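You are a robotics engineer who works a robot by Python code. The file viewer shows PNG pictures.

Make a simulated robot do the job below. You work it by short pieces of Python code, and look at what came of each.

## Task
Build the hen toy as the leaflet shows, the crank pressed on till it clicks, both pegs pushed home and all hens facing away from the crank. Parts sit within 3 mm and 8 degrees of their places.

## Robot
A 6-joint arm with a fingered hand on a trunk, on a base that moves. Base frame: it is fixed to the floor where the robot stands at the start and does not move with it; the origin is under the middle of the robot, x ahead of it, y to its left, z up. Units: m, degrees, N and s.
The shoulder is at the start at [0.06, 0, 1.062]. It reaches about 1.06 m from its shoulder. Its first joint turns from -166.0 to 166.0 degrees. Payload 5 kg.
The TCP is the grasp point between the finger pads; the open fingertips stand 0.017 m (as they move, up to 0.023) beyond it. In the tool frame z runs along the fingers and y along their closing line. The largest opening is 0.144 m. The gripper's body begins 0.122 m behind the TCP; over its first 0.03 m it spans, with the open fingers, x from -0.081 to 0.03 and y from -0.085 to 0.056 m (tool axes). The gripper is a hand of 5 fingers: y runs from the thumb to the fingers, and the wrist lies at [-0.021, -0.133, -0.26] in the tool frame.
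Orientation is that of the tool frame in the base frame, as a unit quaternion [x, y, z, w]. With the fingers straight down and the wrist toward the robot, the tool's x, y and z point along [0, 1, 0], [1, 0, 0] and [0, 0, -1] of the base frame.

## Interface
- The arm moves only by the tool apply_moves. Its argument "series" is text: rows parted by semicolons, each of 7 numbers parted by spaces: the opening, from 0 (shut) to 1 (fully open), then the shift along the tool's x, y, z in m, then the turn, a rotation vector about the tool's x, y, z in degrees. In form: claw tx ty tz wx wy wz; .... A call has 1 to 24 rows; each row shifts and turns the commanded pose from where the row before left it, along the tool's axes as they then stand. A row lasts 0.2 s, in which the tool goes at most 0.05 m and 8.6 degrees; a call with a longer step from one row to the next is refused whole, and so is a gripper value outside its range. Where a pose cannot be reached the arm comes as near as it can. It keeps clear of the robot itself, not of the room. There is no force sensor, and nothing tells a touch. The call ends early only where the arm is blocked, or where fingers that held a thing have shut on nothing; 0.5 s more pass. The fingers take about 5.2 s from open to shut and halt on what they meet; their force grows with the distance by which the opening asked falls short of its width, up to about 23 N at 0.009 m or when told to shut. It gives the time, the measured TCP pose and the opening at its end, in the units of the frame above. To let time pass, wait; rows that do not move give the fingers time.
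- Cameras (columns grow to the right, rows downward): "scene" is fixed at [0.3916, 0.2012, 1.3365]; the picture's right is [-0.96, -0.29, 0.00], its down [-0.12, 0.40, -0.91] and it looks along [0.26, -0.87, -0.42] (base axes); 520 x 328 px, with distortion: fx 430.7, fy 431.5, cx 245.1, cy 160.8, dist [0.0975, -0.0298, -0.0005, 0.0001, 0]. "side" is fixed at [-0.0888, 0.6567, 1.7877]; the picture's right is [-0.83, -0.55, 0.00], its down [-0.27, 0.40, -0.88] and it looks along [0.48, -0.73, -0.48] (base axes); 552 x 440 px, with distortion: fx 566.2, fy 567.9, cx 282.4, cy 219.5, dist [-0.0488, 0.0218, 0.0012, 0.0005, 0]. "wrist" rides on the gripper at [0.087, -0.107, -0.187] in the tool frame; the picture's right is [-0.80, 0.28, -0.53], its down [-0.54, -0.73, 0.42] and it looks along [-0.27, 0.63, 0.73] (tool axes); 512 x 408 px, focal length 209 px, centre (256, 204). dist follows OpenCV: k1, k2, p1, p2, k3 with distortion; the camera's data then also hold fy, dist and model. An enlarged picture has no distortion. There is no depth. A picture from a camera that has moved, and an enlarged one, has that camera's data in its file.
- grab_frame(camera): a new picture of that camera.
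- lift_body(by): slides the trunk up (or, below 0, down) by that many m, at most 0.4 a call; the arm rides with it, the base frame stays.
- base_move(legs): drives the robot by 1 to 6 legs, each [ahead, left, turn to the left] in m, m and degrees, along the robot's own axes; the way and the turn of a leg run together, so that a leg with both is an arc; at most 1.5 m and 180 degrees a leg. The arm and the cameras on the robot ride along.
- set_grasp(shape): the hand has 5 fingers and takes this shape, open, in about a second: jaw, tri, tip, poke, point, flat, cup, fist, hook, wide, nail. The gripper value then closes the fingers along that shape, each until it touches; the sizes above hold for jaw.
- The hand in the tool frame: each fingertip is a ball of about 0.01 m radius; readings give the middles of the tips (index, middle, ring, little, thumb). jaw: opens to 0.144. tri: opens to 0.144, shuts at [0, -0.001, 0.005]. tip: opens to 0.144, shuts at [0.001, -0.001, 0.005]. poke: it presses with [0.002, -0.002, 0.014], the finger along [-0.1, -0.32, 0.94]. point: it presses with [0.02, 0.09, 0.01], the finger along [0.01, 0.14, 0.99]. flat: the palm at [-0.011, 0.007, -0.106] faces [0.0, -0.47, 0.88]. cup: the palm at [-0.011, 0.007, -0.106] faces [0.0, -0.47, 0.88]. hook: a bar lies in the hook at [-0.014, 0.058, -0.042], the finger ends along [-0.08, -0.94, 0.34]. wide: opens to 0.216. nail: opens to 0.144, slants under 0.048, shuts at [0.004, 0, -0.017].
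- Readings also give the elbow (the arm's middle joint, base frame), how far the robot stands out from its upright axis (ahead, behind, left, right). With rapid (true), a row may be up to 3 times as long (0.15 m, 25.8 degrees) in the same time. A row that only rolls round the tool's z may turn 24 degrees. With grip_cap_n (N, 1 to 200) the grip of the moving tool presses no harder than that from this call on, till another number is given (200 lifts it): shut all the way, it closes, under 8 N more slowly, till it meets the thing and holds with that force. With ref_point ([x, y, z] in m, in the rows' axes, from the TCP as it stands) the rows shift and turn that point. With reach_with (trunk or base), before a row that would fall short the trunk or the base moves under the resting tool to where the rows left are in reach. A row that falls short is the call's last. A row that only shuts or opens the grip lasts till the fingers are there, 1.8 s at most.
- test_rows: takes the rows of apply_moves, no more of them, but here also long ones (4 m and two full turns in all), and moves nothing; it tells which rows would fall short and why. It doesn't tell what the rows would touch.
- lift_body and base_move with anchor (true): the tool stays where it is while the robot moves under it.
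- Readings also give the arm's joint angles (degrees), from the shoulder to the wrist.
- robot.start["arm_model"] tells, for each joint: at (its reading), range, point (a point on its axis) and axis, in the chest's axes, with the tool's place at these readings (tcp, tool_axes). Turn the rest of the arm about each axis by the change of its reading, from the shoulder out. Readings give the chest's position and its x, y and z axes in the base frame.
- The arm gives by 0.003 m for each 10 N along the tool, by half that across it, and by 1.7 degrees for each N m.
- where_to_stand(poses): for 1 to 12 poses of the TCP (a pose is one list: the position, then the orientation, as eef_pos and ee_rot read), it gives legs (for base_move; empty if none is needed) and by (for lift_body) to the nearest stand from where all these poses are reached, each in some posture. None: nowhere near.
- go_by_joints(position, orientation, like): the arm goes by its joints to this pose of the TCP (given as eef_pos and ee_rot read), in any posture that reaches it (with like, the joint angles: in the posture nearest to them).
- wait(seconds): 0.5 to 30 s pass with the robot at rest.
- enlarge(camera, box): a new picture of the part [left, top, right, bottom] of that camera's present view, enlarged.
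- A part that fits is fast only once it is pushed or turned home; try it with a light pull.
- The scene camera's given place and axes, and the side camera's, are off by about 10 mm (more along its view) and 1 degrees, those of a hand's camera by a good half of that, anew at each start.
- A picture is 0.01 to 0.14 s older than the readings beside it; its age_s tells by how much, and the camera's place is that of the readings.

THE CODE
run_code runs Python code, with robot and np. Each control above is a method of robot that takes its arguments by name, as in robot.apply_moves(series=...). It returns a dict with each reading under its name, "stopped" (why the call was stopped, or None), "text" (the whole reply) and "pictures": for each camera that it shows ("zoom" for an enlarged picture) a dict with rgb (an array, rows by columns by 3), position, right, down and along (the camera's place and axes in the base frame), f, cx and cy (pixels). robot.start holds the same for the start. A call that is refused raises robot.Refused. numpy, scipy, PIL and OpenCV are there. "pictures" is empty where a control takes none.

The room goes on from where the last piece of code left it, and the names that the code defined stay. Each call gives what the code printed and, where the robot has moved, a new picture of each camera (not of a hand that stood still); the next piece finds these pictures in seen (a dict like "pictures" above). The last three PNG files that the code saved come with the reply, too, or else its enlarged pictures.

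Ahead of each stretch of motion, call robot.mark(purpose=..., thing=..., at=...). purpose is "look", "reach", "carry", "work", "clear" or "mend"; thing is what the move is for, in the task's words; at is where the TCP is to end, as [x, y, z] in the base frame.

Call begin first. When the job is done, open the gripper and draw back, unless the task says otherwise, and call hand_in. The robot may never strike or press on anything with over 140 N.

Request:
begin()

```text
The code runs in /workdir/runs/start0.
time: 0.0
eef_pos: [0.2807, -0.3286, 1.0774]
ee_rot: [0.707, 0.707, 0.0, -0.001]
finger_gap: 0.1437
shape: jaw
fingertips: [[0.0095, 0.0809, 0.0043], [-0.0164, 0.0822, 0.0058], [-0.0395, 0.0826, -0.0004], [-0.0609, 0.0794, -0.0259], [0.0005, -0.0834, 0.0026]]
joint angles: [75.9, -13.5, 0.0, 119.6, 15.5, 81.4, -112.0]
elbow: [0.0498, 0.0448, 1.4145]
trunk travel left (down, up): [-0.471, 0.119]
robot x, y, heading: [0.0015, -0.0035, -0.1]
stands out: [0.389, 0.319, 0.319, 0.417]
chest position: [0.0009, -0.0004, 1.0616]
chest axes: [[1.0, 0.0, 0.0001], [0.0, 1.0, 0.0003], [-0.0001, -0.0003, 1.0]]
at 0 s; pictures: scene, wrist, side
```

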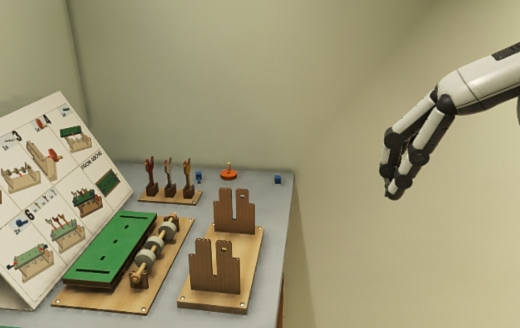

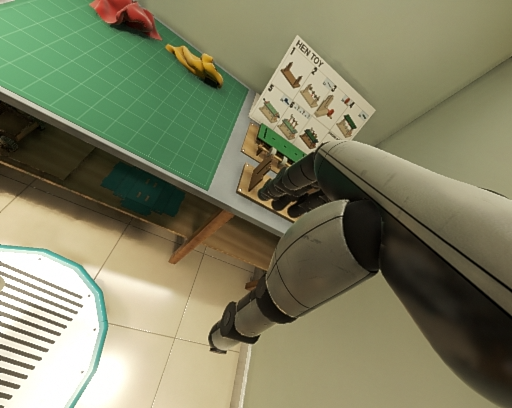

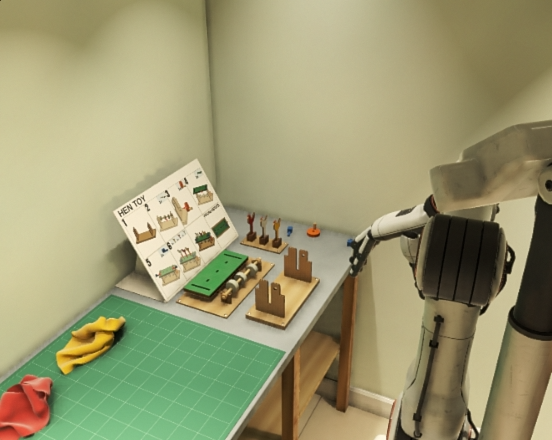

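```python
from PIL import Image
import cv2
print(robot.start.keys())
print(robot.start['arm_model'])
def zoom(cam, box, name=None):
    r = robot.enlarge(camera=cam, box=box)
    p = r['pictures']['zoom']
    if name: Image.fromarray(p['rgb']).save(name)
    return p
z1 = zoom('side',[105,150,245,310],'a.png')
z2 = zoom('scene',[0,85,135,310],'b.png')
z3 = zoom('wrist',[245,30,380,165],'c.png')
print({k:(v if k!='rgb' else v.shape) for k,v in z1.items()})
```

```text
dict_keys(['stopped', 'text', 'time', 'eef_pos', 'ee_rot', 'finger_gap', 'shape', 'fingertips', 'joint angles', 'elbow', 'trunk travel left (down, up)', 'robot x, y, heading', 'stands out', 'chest position', 'chest axes', 'pictures', 'arm_model'])
{'at': [75.9, -13.51, 0.0, 119.64, 15.51, 81.37, -112.05], 'range': [[-164.0, 164.0], [-84.0, 118.0], [0.0, 0.0], [2.0, 147.0], [-164.0, 164.0], [-164.0, 164.0], [-172.0, 172.0]], 'point': [[0.0601, 0.0003, -0.1714], [0.0601, 0.0003, 0.0002], [0.0541, 0.0244, 0.1034], [0.0493, 0.0437, 0.3533], [0.0826, -0.0892, 0.3545], [0.1479, -0.3492, 0.277], [0.19, -0.3492, 0.2211]], 'axis': [[-0.0001, -0.0003, -1.0], [0.9699, 0.2435, -0.0001], [0.0, 0.0, 0.0], [0.9699, 0.2435, -0.0001], [0.2339, -0.9318, -0.2775], [0.942, -0.3252, 0.0835], [0.6017, -0.0003, -0.7987]], 'slides': [False, False, False, False, False, False, False], 'tcp': [0.2812, -0.328, 0.0168], 'tool_axes': [[0.0002, 1.0, -0.0003], [1.0, -0.0002, -0.0001], [-0.0001, -0.0003, -1.0]]}
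{'position': array([-0.0888,  0.6567,  1.7877]), 'right': array([-0.8335, -0.5525,  0.    ]), 'down': array([-0.266 ,  0.4013, -0.8765]), 'along': array([ 0.4843, -0.7305, -0.4815]), 'f': 1562.6, 'cx': 573.7, 'cy': 192.6, 'age_s': 0.043, 'rgb': (443, 552, 3)}
at 0 s; pictures: a.png, b.png, c.png
```

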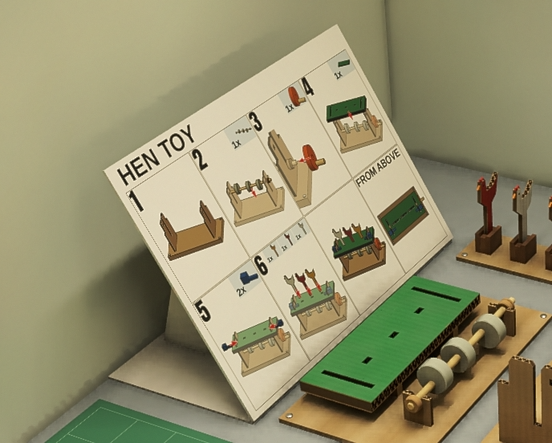

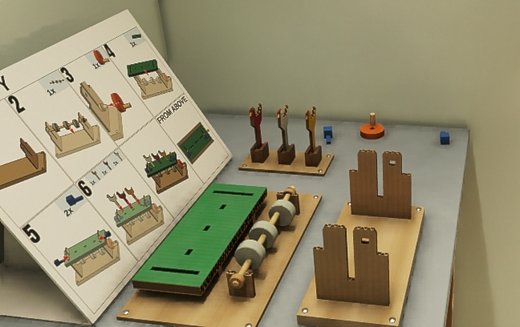

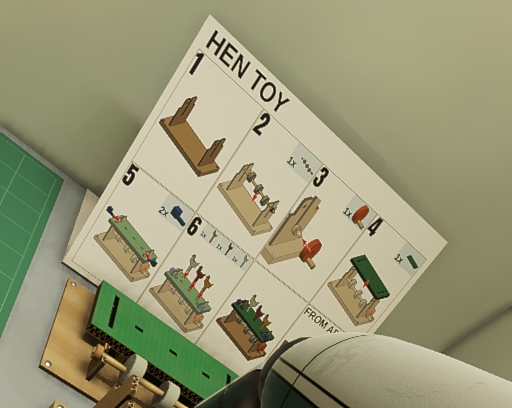

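```python
def zoomc(cam, cx, cy, mag, name=None, up=1):
    W,H = {'side':(552,440),'scene':(520,328),'wrist':(512,408)}[cam]
    w,h = W/mag, H/mag
    l = min(max(cx-w/2,0),W-w); t=min(max(cy-h/2,0),H-h)
    p = zoom(cam,[l,t,l+w,t+h])
    if name:
        im = Image.fromarray(p['rgb'])
        if up!=1: im = im.resize((int(im.width*up),int(im.height*up)),Image.LANCZOS)
        im.save(name)
    return p
a=zoomc('side',160,222,6,'a.png',2)
b=zoomc('side',180,262,6,'b.png',2)
c=zoomc('side',205,215,6,'c.png',2)
```

```text
at 0 s; pictures: a.png, b.png, c.png
```

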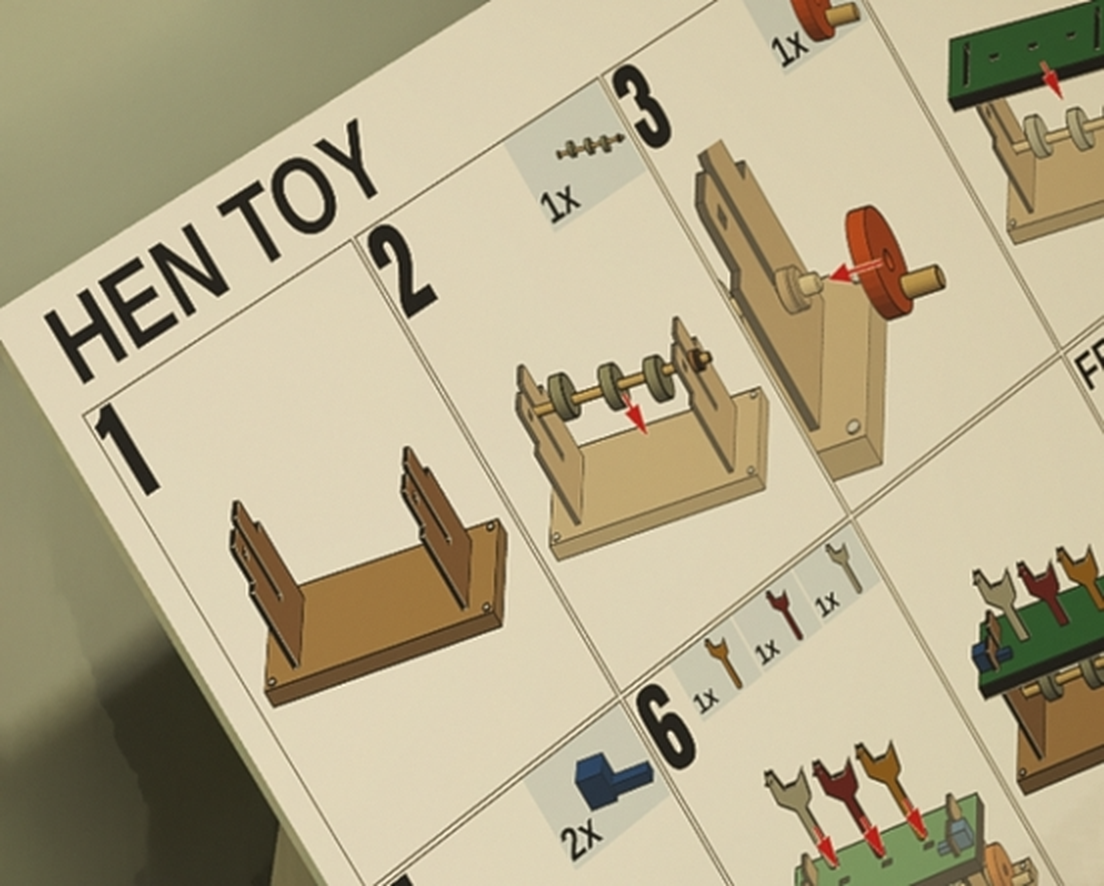

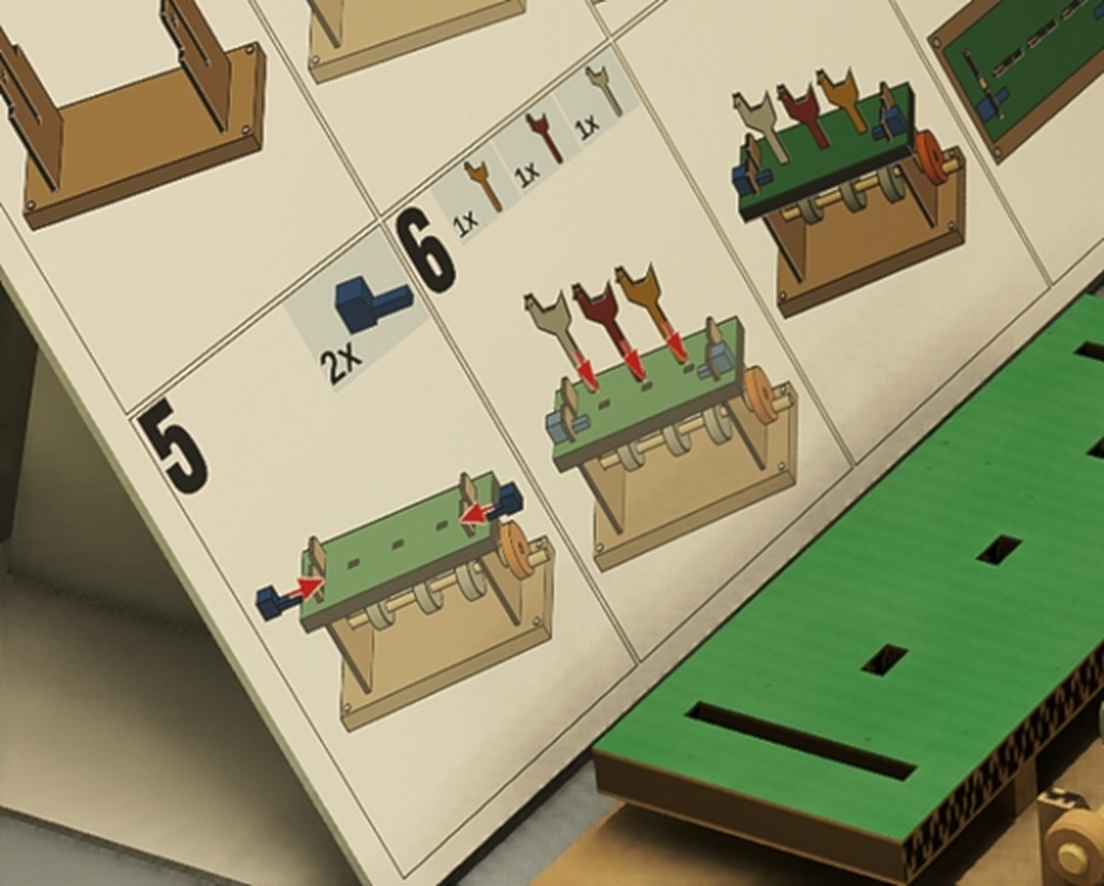

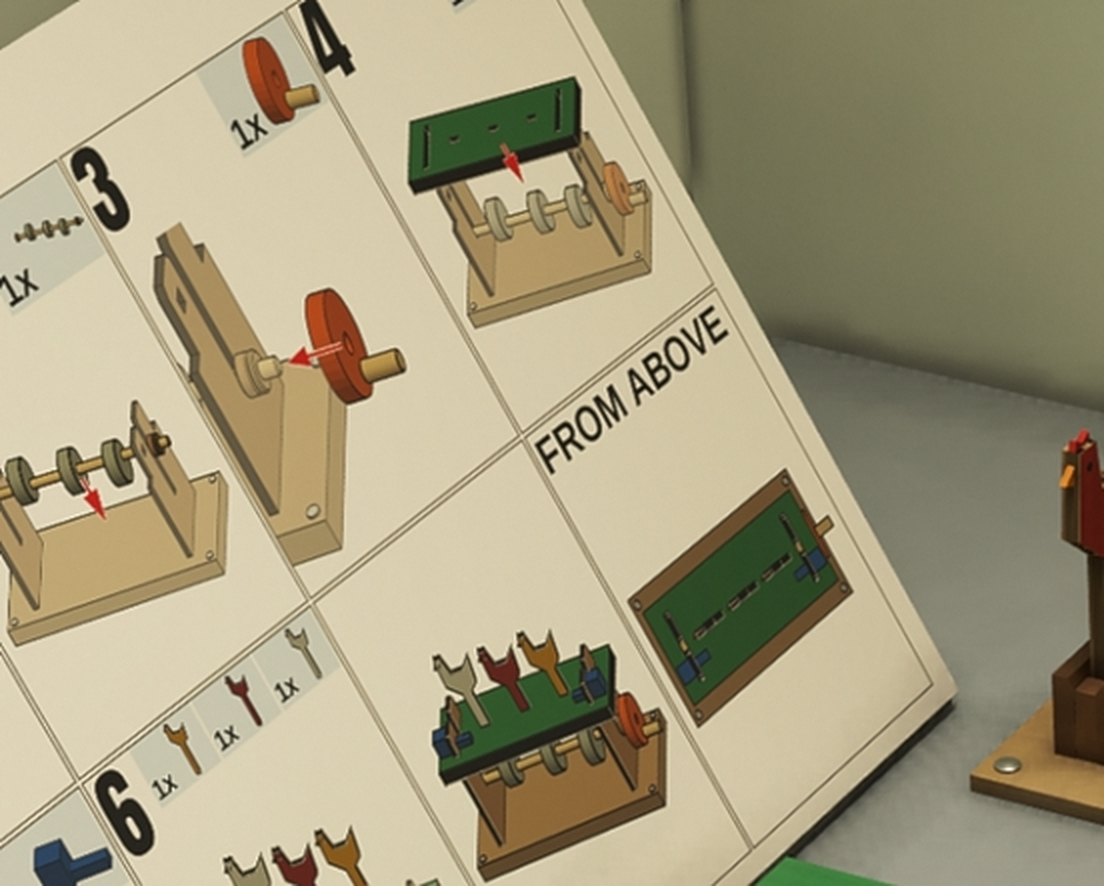

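```python
a=zoomc('side',278,230,6,'a.png',2)
b=zoomc('side',225,280,5,'b.png',2)
c=zoomc('side',285,287,5,'c.png',2)
```

```text
at 0 s; pictures: a.png, b.png, c.png
```

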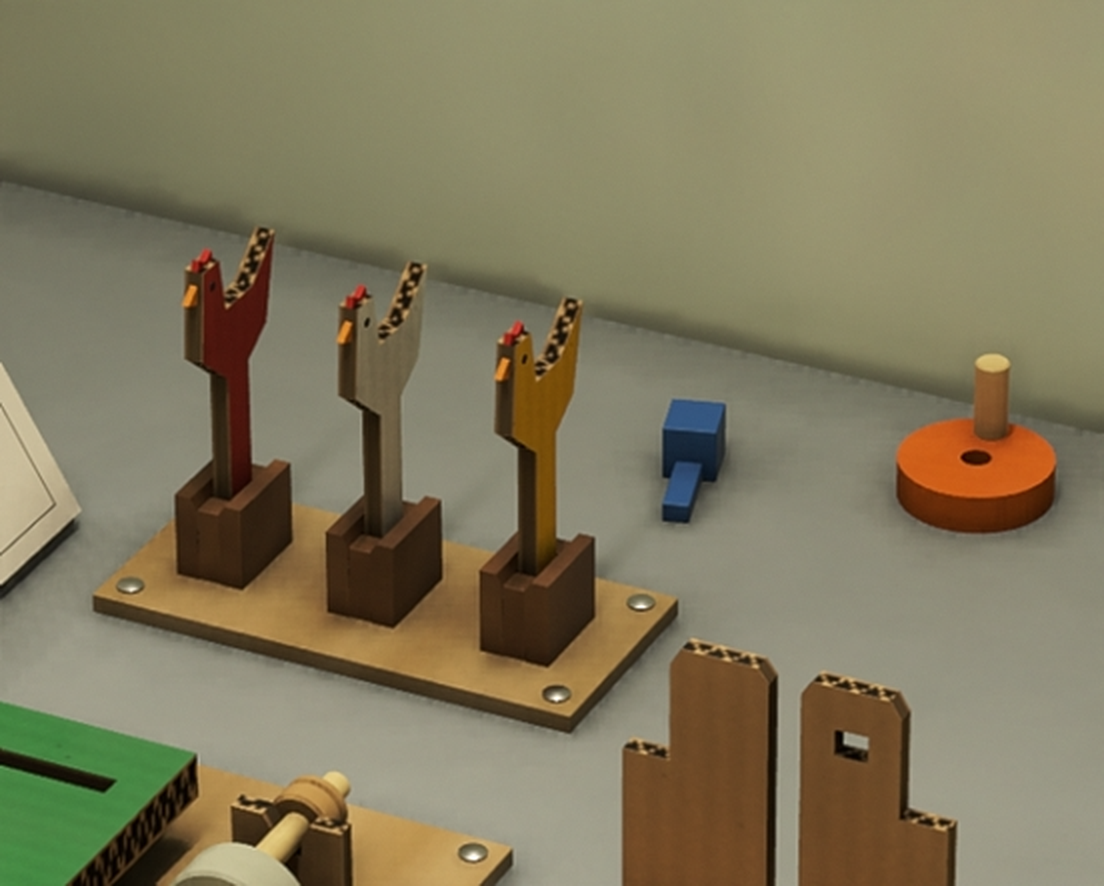

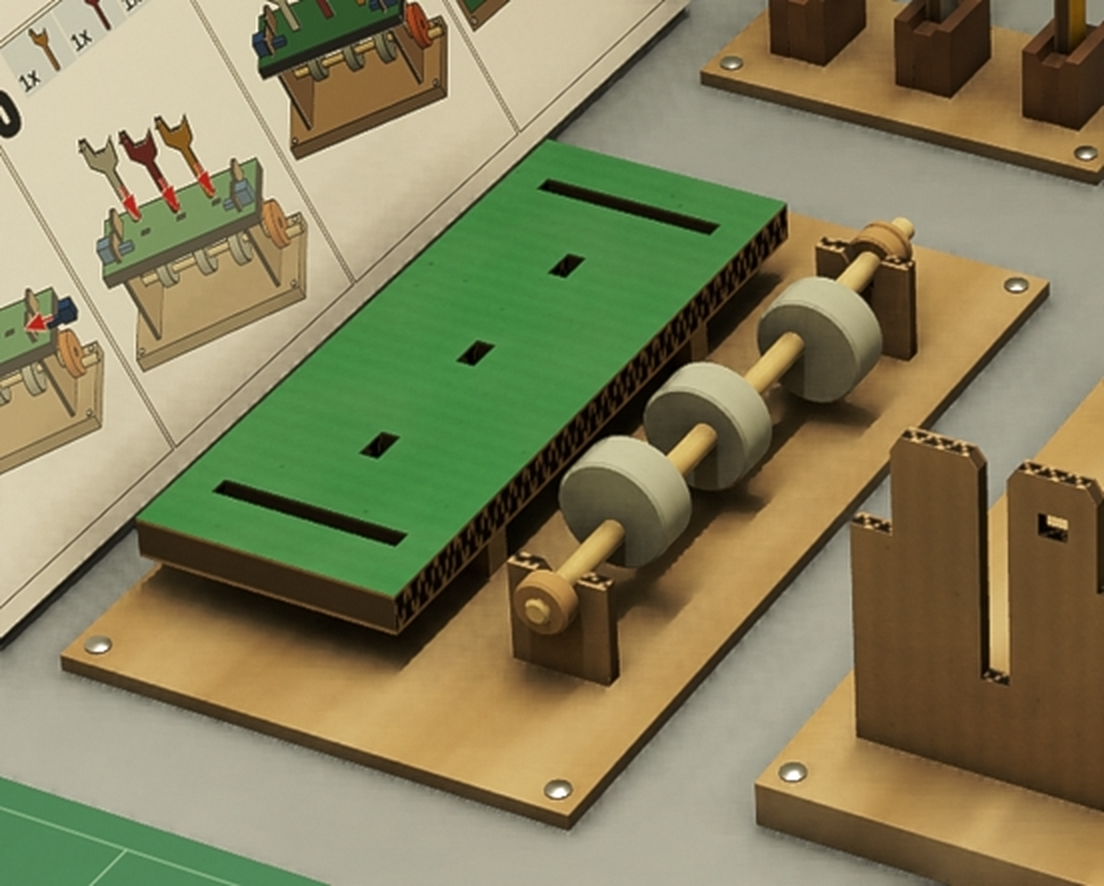

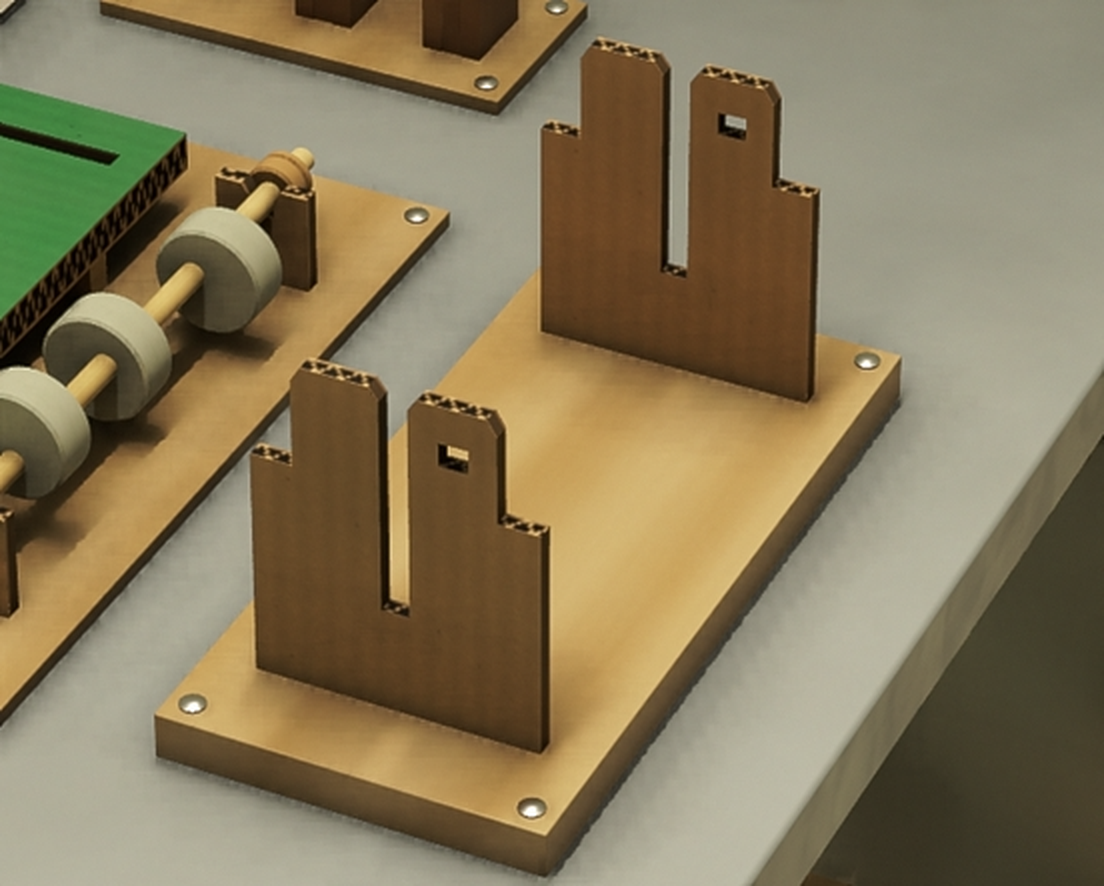

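```python
a=zoomc('scene',175,180,6,'a.png',2)
b=zoomc('scene',245,178,6,'b.png',2)
c=zoomc('scene',155,250,4,'c.png',2)
```

```text
at 0 s; pictures: a.png, b.png, c.png
```

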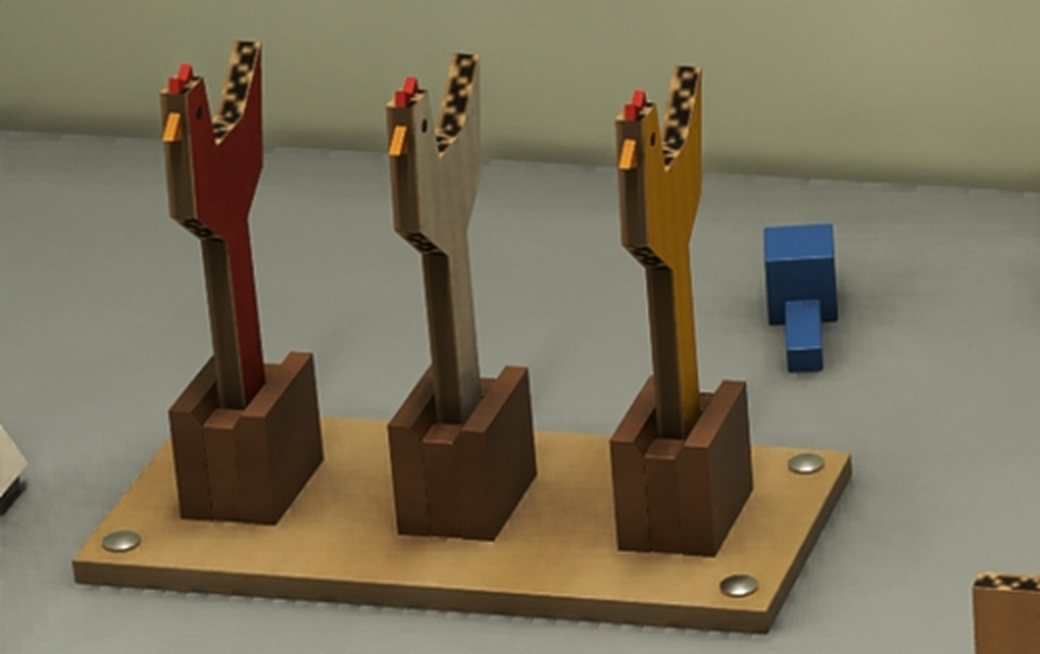

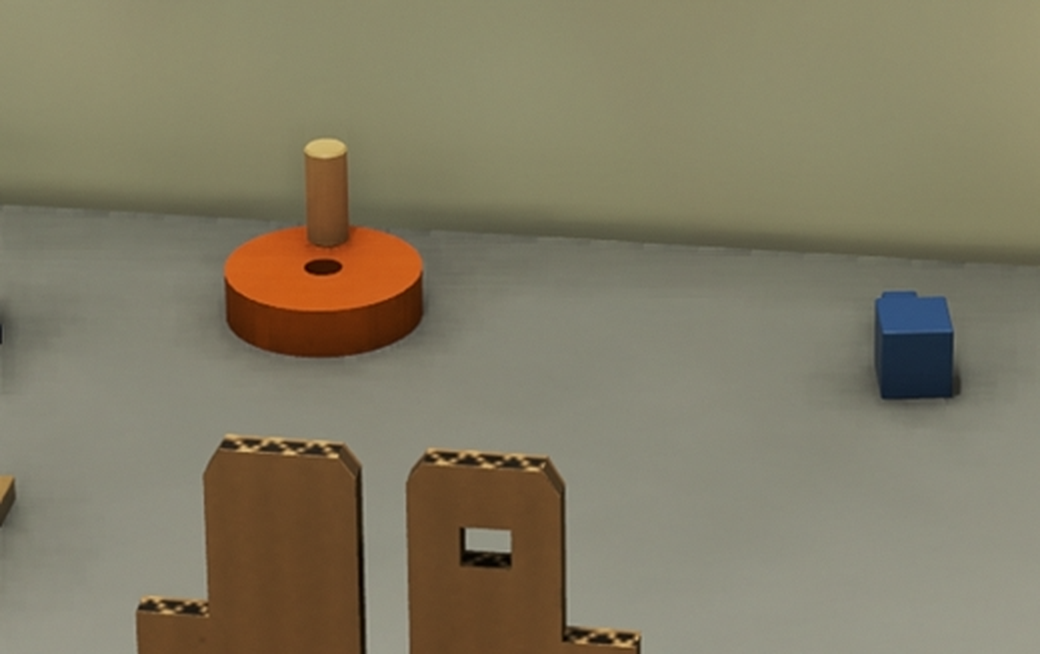

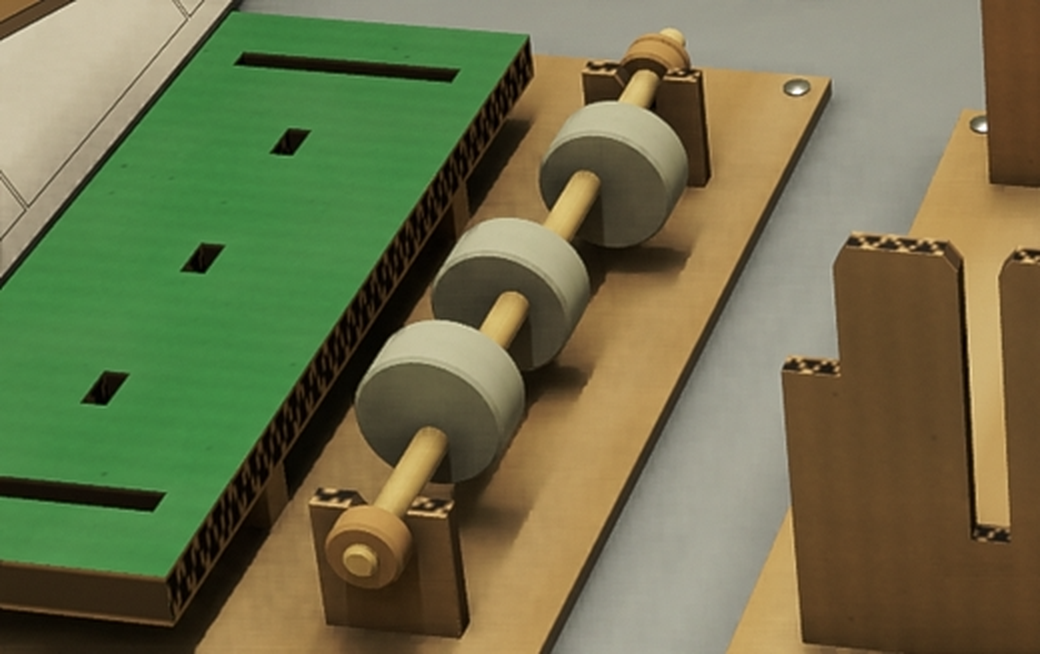

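```python
import time
from scipy.spatial.transform import Rotation as Rot
from scipy.optimize import least_squares
np.set_printoptions(precision=4, suppress=True, linewidth=160)
for k,p in robot.start['pictures'].items(): print(k,{kk:(v if kk!='rgb' else v.shape) for kk,v in p.items()})
t=time.time(); a=zoomc('scene',175,180,6); print(time.time()-t,{kk:(v if kk!='rgb' else v.shape) for kk,v in a.items()})
t=time.time(); a=zoomc('side',175,180,6); print(time.time()-t,{kk:(v if kk!='rgb' else v.shape) for kk,v in a.items()})
t=time.time(); a=zoomc('wrist',175,180,6); print(time.time()-t,{kk:(v if kk!='rgb' else v.shape) for kk,v in a.items()})
t=time.time(); a=zoomc('scene',175,180,12); print(time.time()-t,{kk:(v if kk!='rgb' else v.shape) for kk,v in a.items()})
r=robot.grab_frame(camera='scene'); print(r['text'])
```

```text
scene {'position': array([0.3916, 0.2012, 1.3365]), 'right': array([-0.9567, -0.291 ,  0.    ]), 'down': array([-0.1216,  0.3998, -0.9085]), 'along': array([ 0.2644, -0.8692, -0.4179]), 'f': 430.7, 'cx': 245.1, 'cy': 160.8, 'fy': 431.5, 'dist': array([ 0.0975, -0.0298, -0.0005,  0.0001,  0.    ]), 'model': 'radial', 'age_s': 0.041, 'rgb': (328, 520, 3)}
wrist {'position': array([ 0.1726, -0.2413,  1.2662]), 'right': array([ 0.2838, -0.7967,  0.5335]), 'down': array([-0.7254, -0.5422, -0.424 ]), 'along': array([ 0.6271, -0.2668, -0.7318]), 'f': 209.3, 'cx': 256.0, 'cy': 204.0, 'age_s': 0.028, 'rgb': (408, 512, 3)}
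side {'position': array([-0.0888,  0.6567,  1.7877]), 'right': array([-0.8335, -0.5525,  0.    ]), 'down': array([-0.266 ,  0.4013, -0.8765]), 'along': array([ 0.4843, -0.7305, -0.4815]), 'f': 566.2, 'cx': 282.4, 'cy': 219.5, 'fy': 567.9, 'dist': array([-0.0488,  0.0218,  0.0012,  0.0005,  0.    ]), 'model': 'radial', 'age_s': 0.043, 'rgb': (440, 552, 3)}
0.5443382263183594 {'position': array([0.3916, 0.2012, 1.3365]), 'right': array([-0.9567, -0.291 ,  0.    ]), 'down': array([-0.1216,  0.3998, -0.9085]), 'along': array([ 0.2644, -0.8692, -0.4179]), 'f': 2587.9, 'cx': 678.9, 'cy': 48.7, 'age_s': 0.041, 'rgb': (327, 520, 3)}
0.6001176834106445 {'position': array([-0.0888,  0.6567,  1.7877]), 'right': array([-0.8335, -0.5525,  0.    ]), 'down': array([-0.266 ,  0.4013, -0.8765]), 'along': array([ 0.4843, -0.7305, -0.4815]), 'f': 3370.0, 'cx': 917.8, 'cy': 457.3, 'age_s': 0.043, 'rgb': (443, 552, 3)}
0.41018152236938477 {'position': array([ 0.1726, -0.2413,  1.2662]), 'right': array([ 0.2838, -0.7967,  0.5335]), 'down': array([-0.7254, -0.5422, -0.424 ]), 'along': array([ 0.6271, -0.2668, -0.7318]), 'f': 1254.8, 'cx': 741.6, 'cy': 347.9, 'age_s': 0.028, 'rgb': (408, 512, 3)}
0.5178477764129639 {'position': array([0.3916, 0.2012, 1.3365]), 'right': array([-0.9567, -0.291 ,  0.    ]), 'down': array([-0.1216,  0.3998, -0.9085]), 'along': array([ 0.2644, -0.8692, -0.4179]), 'f': 5160.0, 'cx': 1096.8, 'cy': -65.6, 'age_s': 0.041, 'rgb': (327, 520, 3)}
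taken
at 0 s; pictures: 015_zoom.png, 016_zoom.png, 017_zoom.png
```

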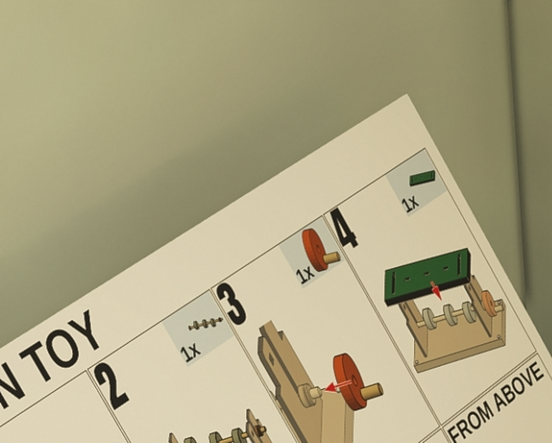

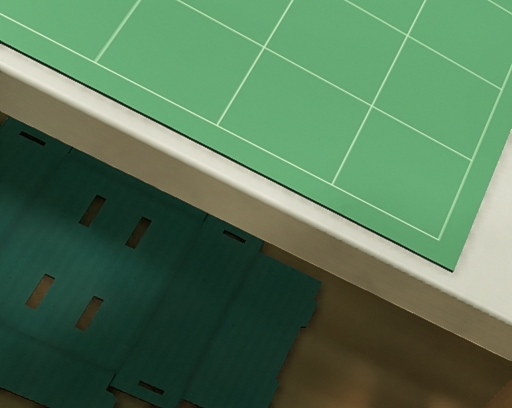

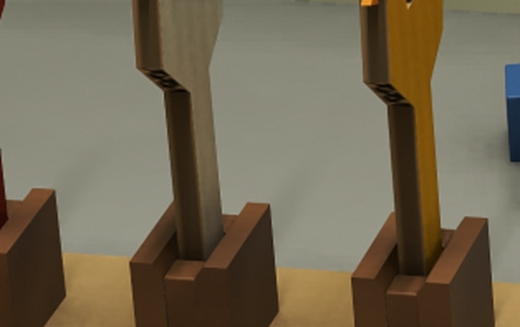

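```python
import pickle, os
from PIL import ImageDraw, ImageFont
SZ={'side':(552,440),'scene':(520,328),'wrist':(512,408)}
K0={'scene':(430.7,245.1,160.8),'side':(566.2,282.4,219.5),'wrist':(209.3,256.,204.)}
def mosaic(cam, box, rep=1):
    W,H=SZ[cam]; f,cx,cy=K0[cam]; F,CX,CY=6*f,6*cx,6*cy
    w,h=W/6,H/6
    l,t,r,b=box
    l=max(l,0);t=max(t,0);r=min(r,W);b=min(b,H)
    nx=max(1,int(np.ceil((r-l-w)/(w*0.88)))+1); ny=max(1,int(np.ceil((b-t-h)/(h*0.88)))+1)
    xs=np.linspace(l+w/2,r-w/2,nx) if nx>1 else [(l+r)/2]
    ys=np.linspace(t+h/2,b-h/2,ny) if ny>1 else [(t+b)/2]
    acc=np.zeros((H*6,W*6,3),np.float32); ws=np.zeros((H*6,W*6),np.float32)
    for x in xs:
        for y in ys:
            for _ in range(rep):
                p=zoomc(cam,x,y,6)
                s=F/p['f']
                M=np.array([[s,0,CX-s*p['cx']],[0,s,CY-s*p['cy']]])
                im=p['rgb'].astype(np.float32)
                hh,ww=im.shape[:2]
                wt=np.minimum.outer(np.minimum(np.arange(hh),np.arange(hh)[::-1]),np.minimum(np.arange(ww),np.arange(ww)[::-1])).astype(np.float32)
                wt=np.clip(wt-2,0,20)
                wi=cv2.warpAffine(wt,M,(W*6,H*6),flags=cv2.INTER_LINEAR)
                acc+=cv2.warpAffine(im,M,(W*6,H*6),flags=cv2.INTER_CUBIC)*wi[...,None]; ws+=wi
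    img=np.clip(acc/np.maximum(ws,1e-6)[...,None],0,255).astype(np.uint8)
    R=np.array([p['right'],p['down'],p['along']]).T
    U,_,Vt=np.linalg.svd(R); R=U@Vt
    return dict(cam=cam,img=img,F=F,CX=CX,CY=CY,pos=np.array(p['position']),R=R)
def view(m, box, name, scale=None, grid=None, pts=None, lines=None, gain=1.0, gamma=1.0):
    l,t,r,b=[int(round(v)) for v in box]
    if scale is None: scale=min(1100/(r-l),900/(b-t))
    M=np.array([[scale,0,-l*scale],[0,scale,-t*scale]],float)
    im=cv2.warpAffine(m['img'],M,(int((r-l)*scale),int((b-t)*scale)),flags=cv2.INTER_CUBIC if scale>=1 else cv2.INTER_AREA)
    if gain!=1 or gamma!=1: im=np.clip(255*(im/255.*gain)**gamma,0,255).astype(np.uint8)
    im=np.ascontiguousarray(im)
    if lines is not None:
        for L in lines:
            col=(0,255,255)
            if isinstance(L,tuple): L,col=L
            q=((np.array(L)-[l,t])*scale*16).round().astype(np.int32)
            cv2.polylines(im,[q],False,col,1,cv2.LINE_AA,4)
    im=Image.fromarray(im); d=ImageDraw.Draw(im)
    if grid:
        for u in range((l//grid+1)*grid,r,grid):
            d.line([((u-l)*scale,0),((u-l)*scale,8)],fill=(255,255,0)); d.text(((u-l)*scale+2,8),str(u),fill=(255,255,0))
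            for v in range((t//grid+1)*grid,b,grid):
                x,y=(u-l)*scale,(v-t)*scale; d.line([(x-2,y),(x+2,y)],fill=(255,255,255)); d.line([(x,y-2),(x,y+2)],fill=(255,255,255))
        for v in range((t//grid+1)*grid,b,grid):
            d.line([(0,(v-t)*scale),(8,(v-t)*scale)],fill=(255,255,0)); d.text((10,(v-t)*scale-5),str(v),fill=(255,255,0))
    if pts:
        for k,(u,v) in pts.items():
            x,y=(u-l)*scale,(v-t)*scale
            d.line([(x-6,y),(x+6,y)],fill=(255,0,255)); d.line([(x,y-6),(x,y+6)],fill=(255,0,255)); d.text((x+5,y+3),str(k),fill=(255,0,255))
    if name: im.save(name)
    return im
M0={}
M0['scene']=mosaic('scene',[0,85,310,328])
M0['side']=mosaic('side',[100,150,420,350])
M0['wrist']=mosaic('wrist',[200,30,380,240])
view(M0['scene'],[200,800,1800,1968],'a.png',grid=100)
view(M0['side'],[950,1150,2300,2050],'b.png',grid=100)
view(M0['wrist'],[1300,600,2100,1400],'c.png',grid=100)
```

```text
at 0 s; pictures: a.png, b.png, c.png
```

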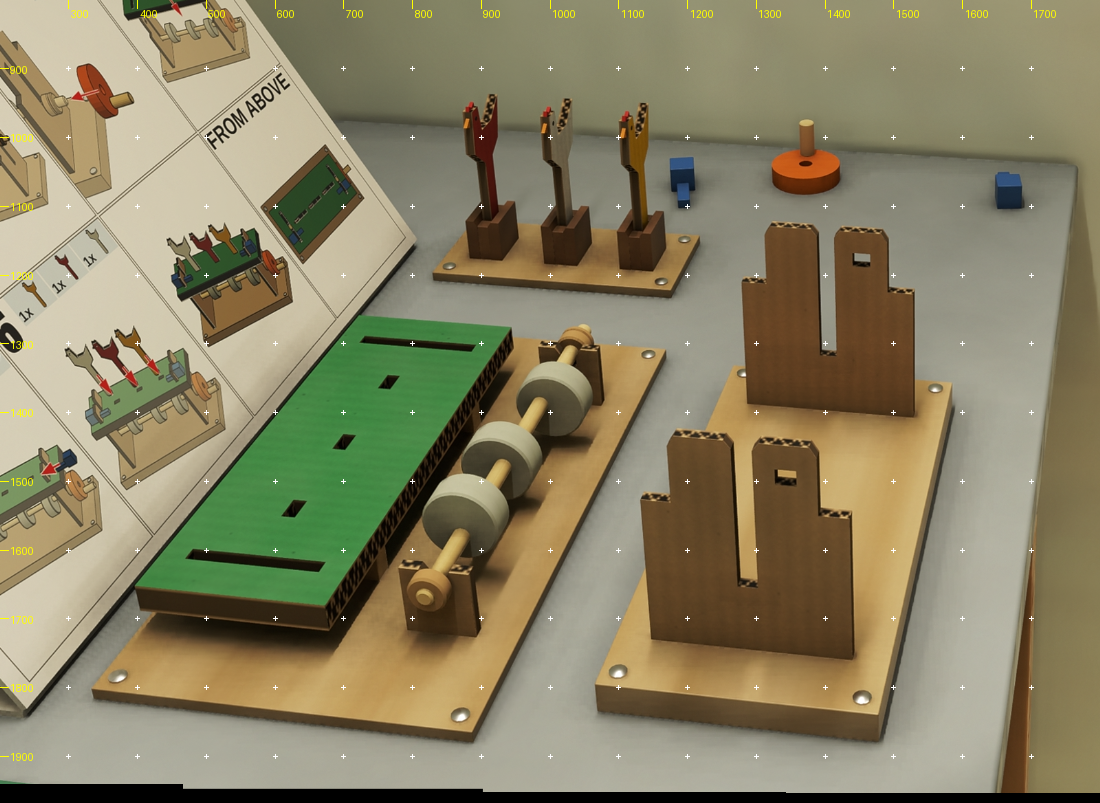

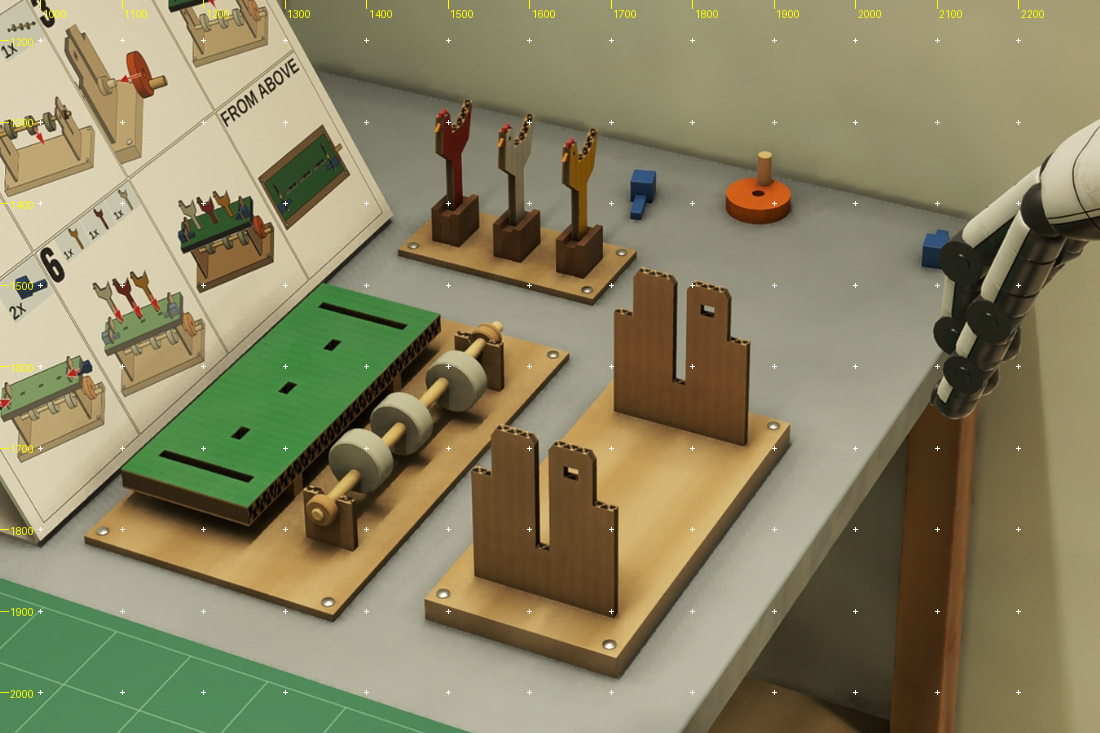

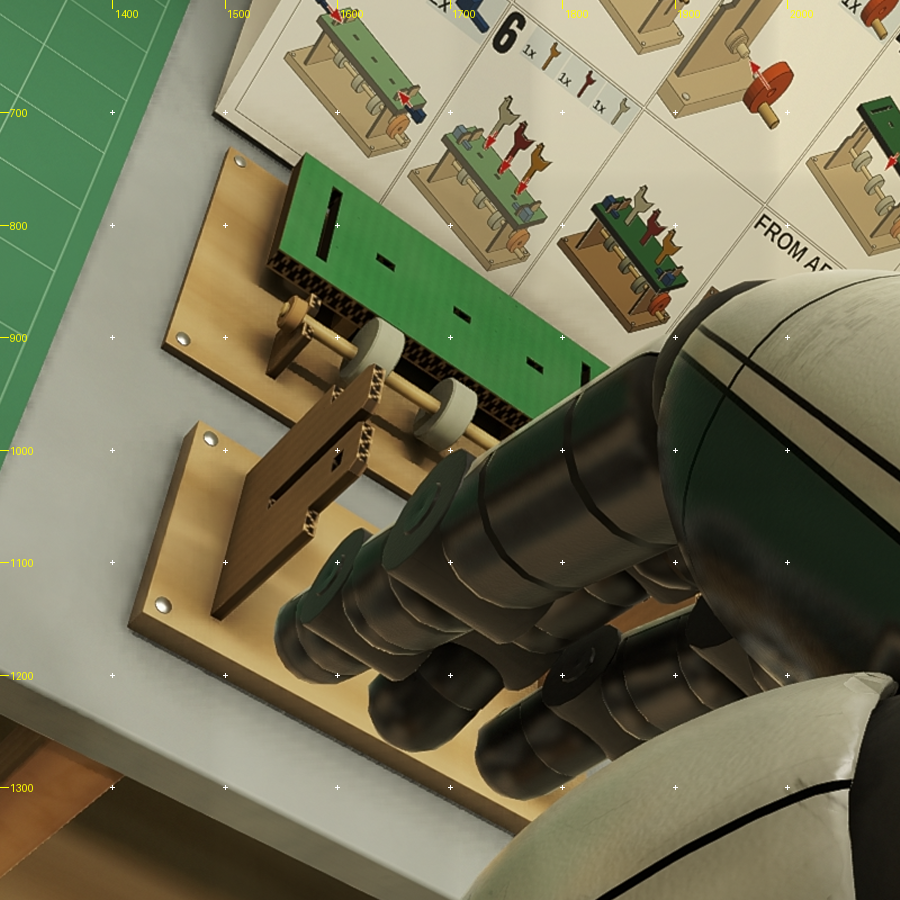

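```python
def sheet(m, pts, name, half=14, sc=8, cols=5, gain=1.0, gamma=1.0):
    n=len(pts); rows=(n+cols-1)//cols; S=2*half*sc
    out=Image.new('RGB',(cols*(S+4),rows*(S+4)))
    for i,(k,(u,v)) in enumerate(pts.items()):
        M=np.array([[sc,0,S/2-u*sc],[0,sc,S/2-v*sc]],float)
        a=cv2.warpAffine(m['img'],M,(S,S),flags=cv2.INTER_CUBIC)
        a=np.clip(255*(a/255.*gain)**gamma,0,255).astype(np.uint8)
        im=Image.fromarray(a); d=ImageDraw.Draw(im); c=S//2
        for s in (-1,1):
            d.line([(c+s*4,c),(c+s*16,c)],fill=(0,255,255)); d.line([(c,c+s*4),(c,c+s*16)],fill=(0,255,255))
        d.point([(c,c)],fill=(255,0,255))
        d.text((2,2),f"{k} {u:.1f},{v:.1f}",fill=(255,255,0))
        out.paste(im,((i%cols)*(S+4),(i//cols)*(S+4)))
    out.save(name)
view(M0['scene'],[1040,1400,1520,1900],'a.png',scale=2,gamma=0.8)
view(M0['scene'],[1240,1090,1620,1430],'b.png',scale=3,gamma=0.8)
view(M0['scene'],[320,1480,920,1900],'c.png',scale=2,gamma=0.8)
```

```text
at 0 s; pictures: a.png, b.png, c.png
```

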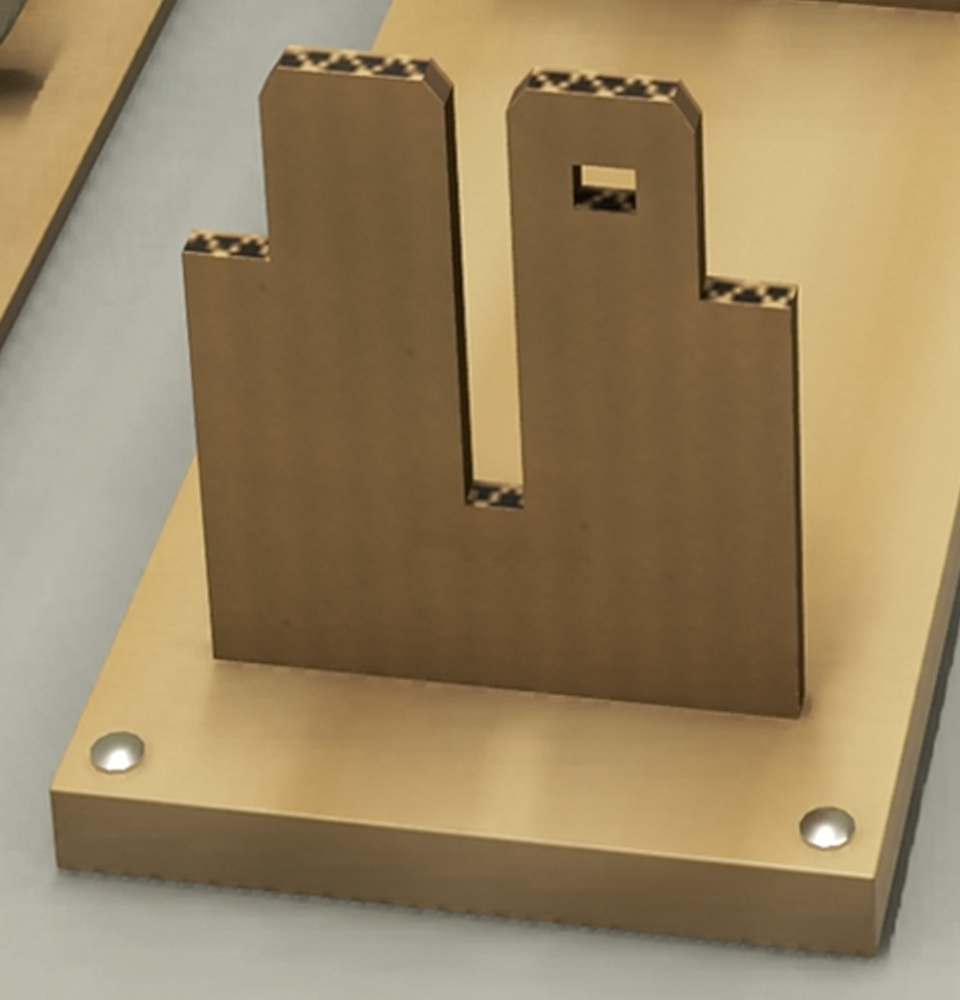

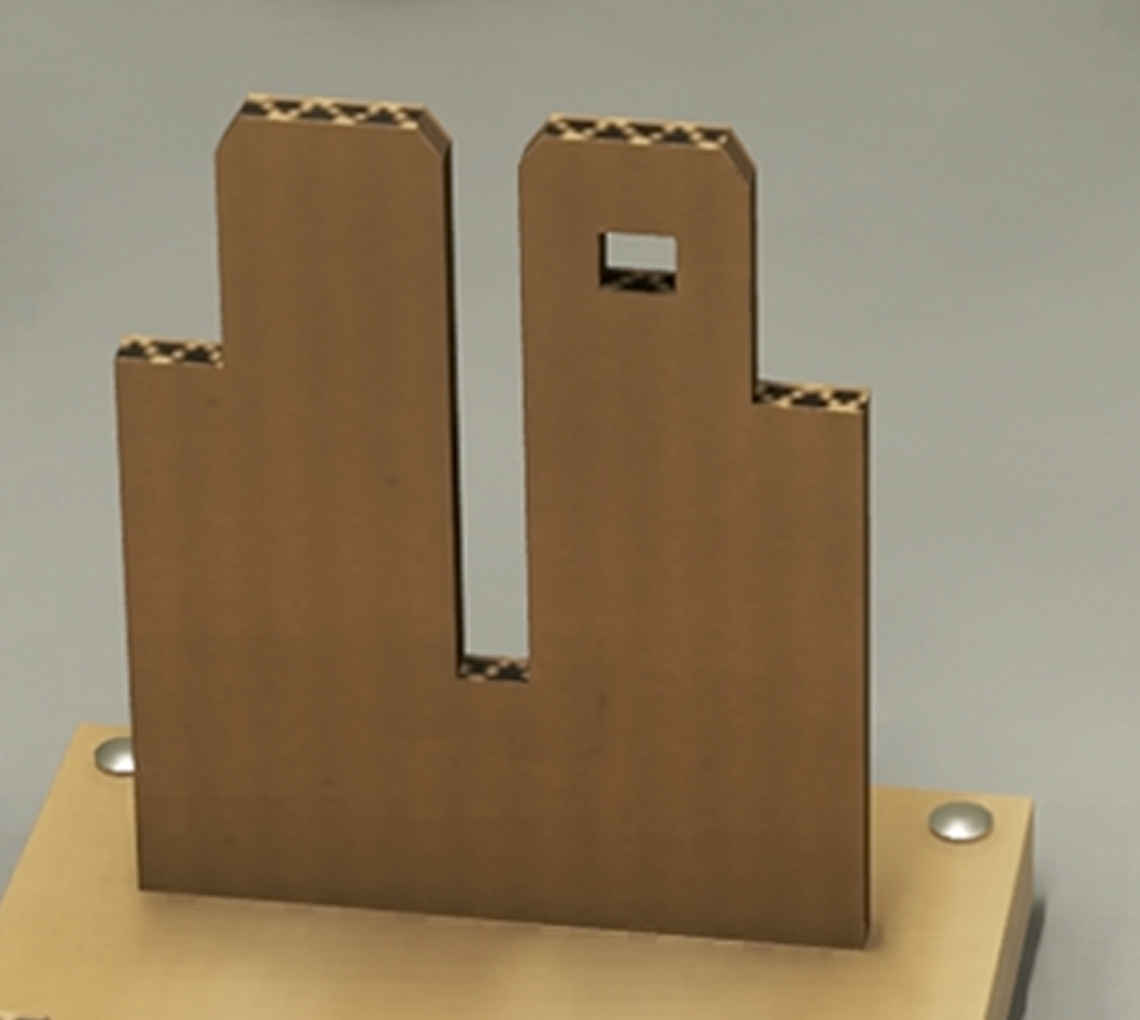

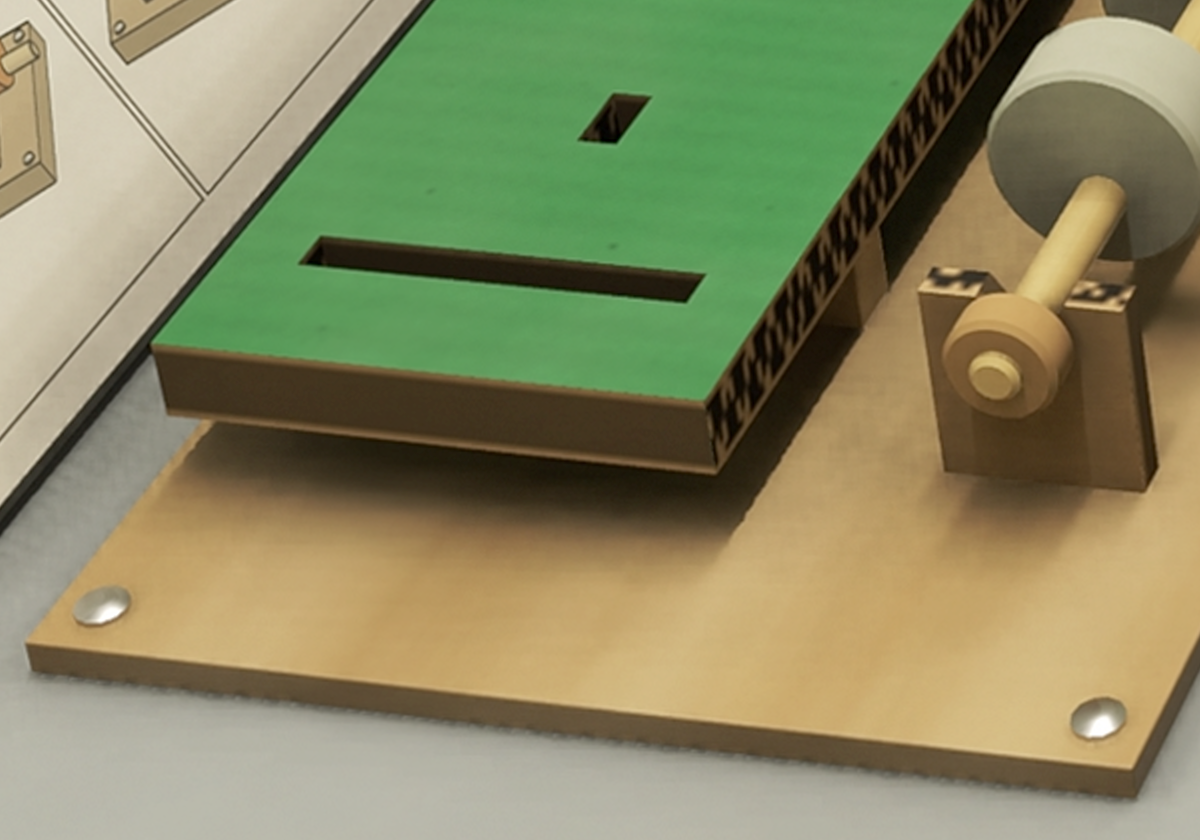

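```python
view(M0['side'],[1450,1650,1750,2000],'a.png',scale=3,gamma=0.8)
view(M0['side'],[1600,1440,1940,1720],'b.png',scale=3,gamma=0.8)
view(M0['side'],[1040,1640,1440,1930],'c.png',scale=3,gamma=0.8)
```

```text
at 0 s; pictures: a.png, b.png, c.png
```

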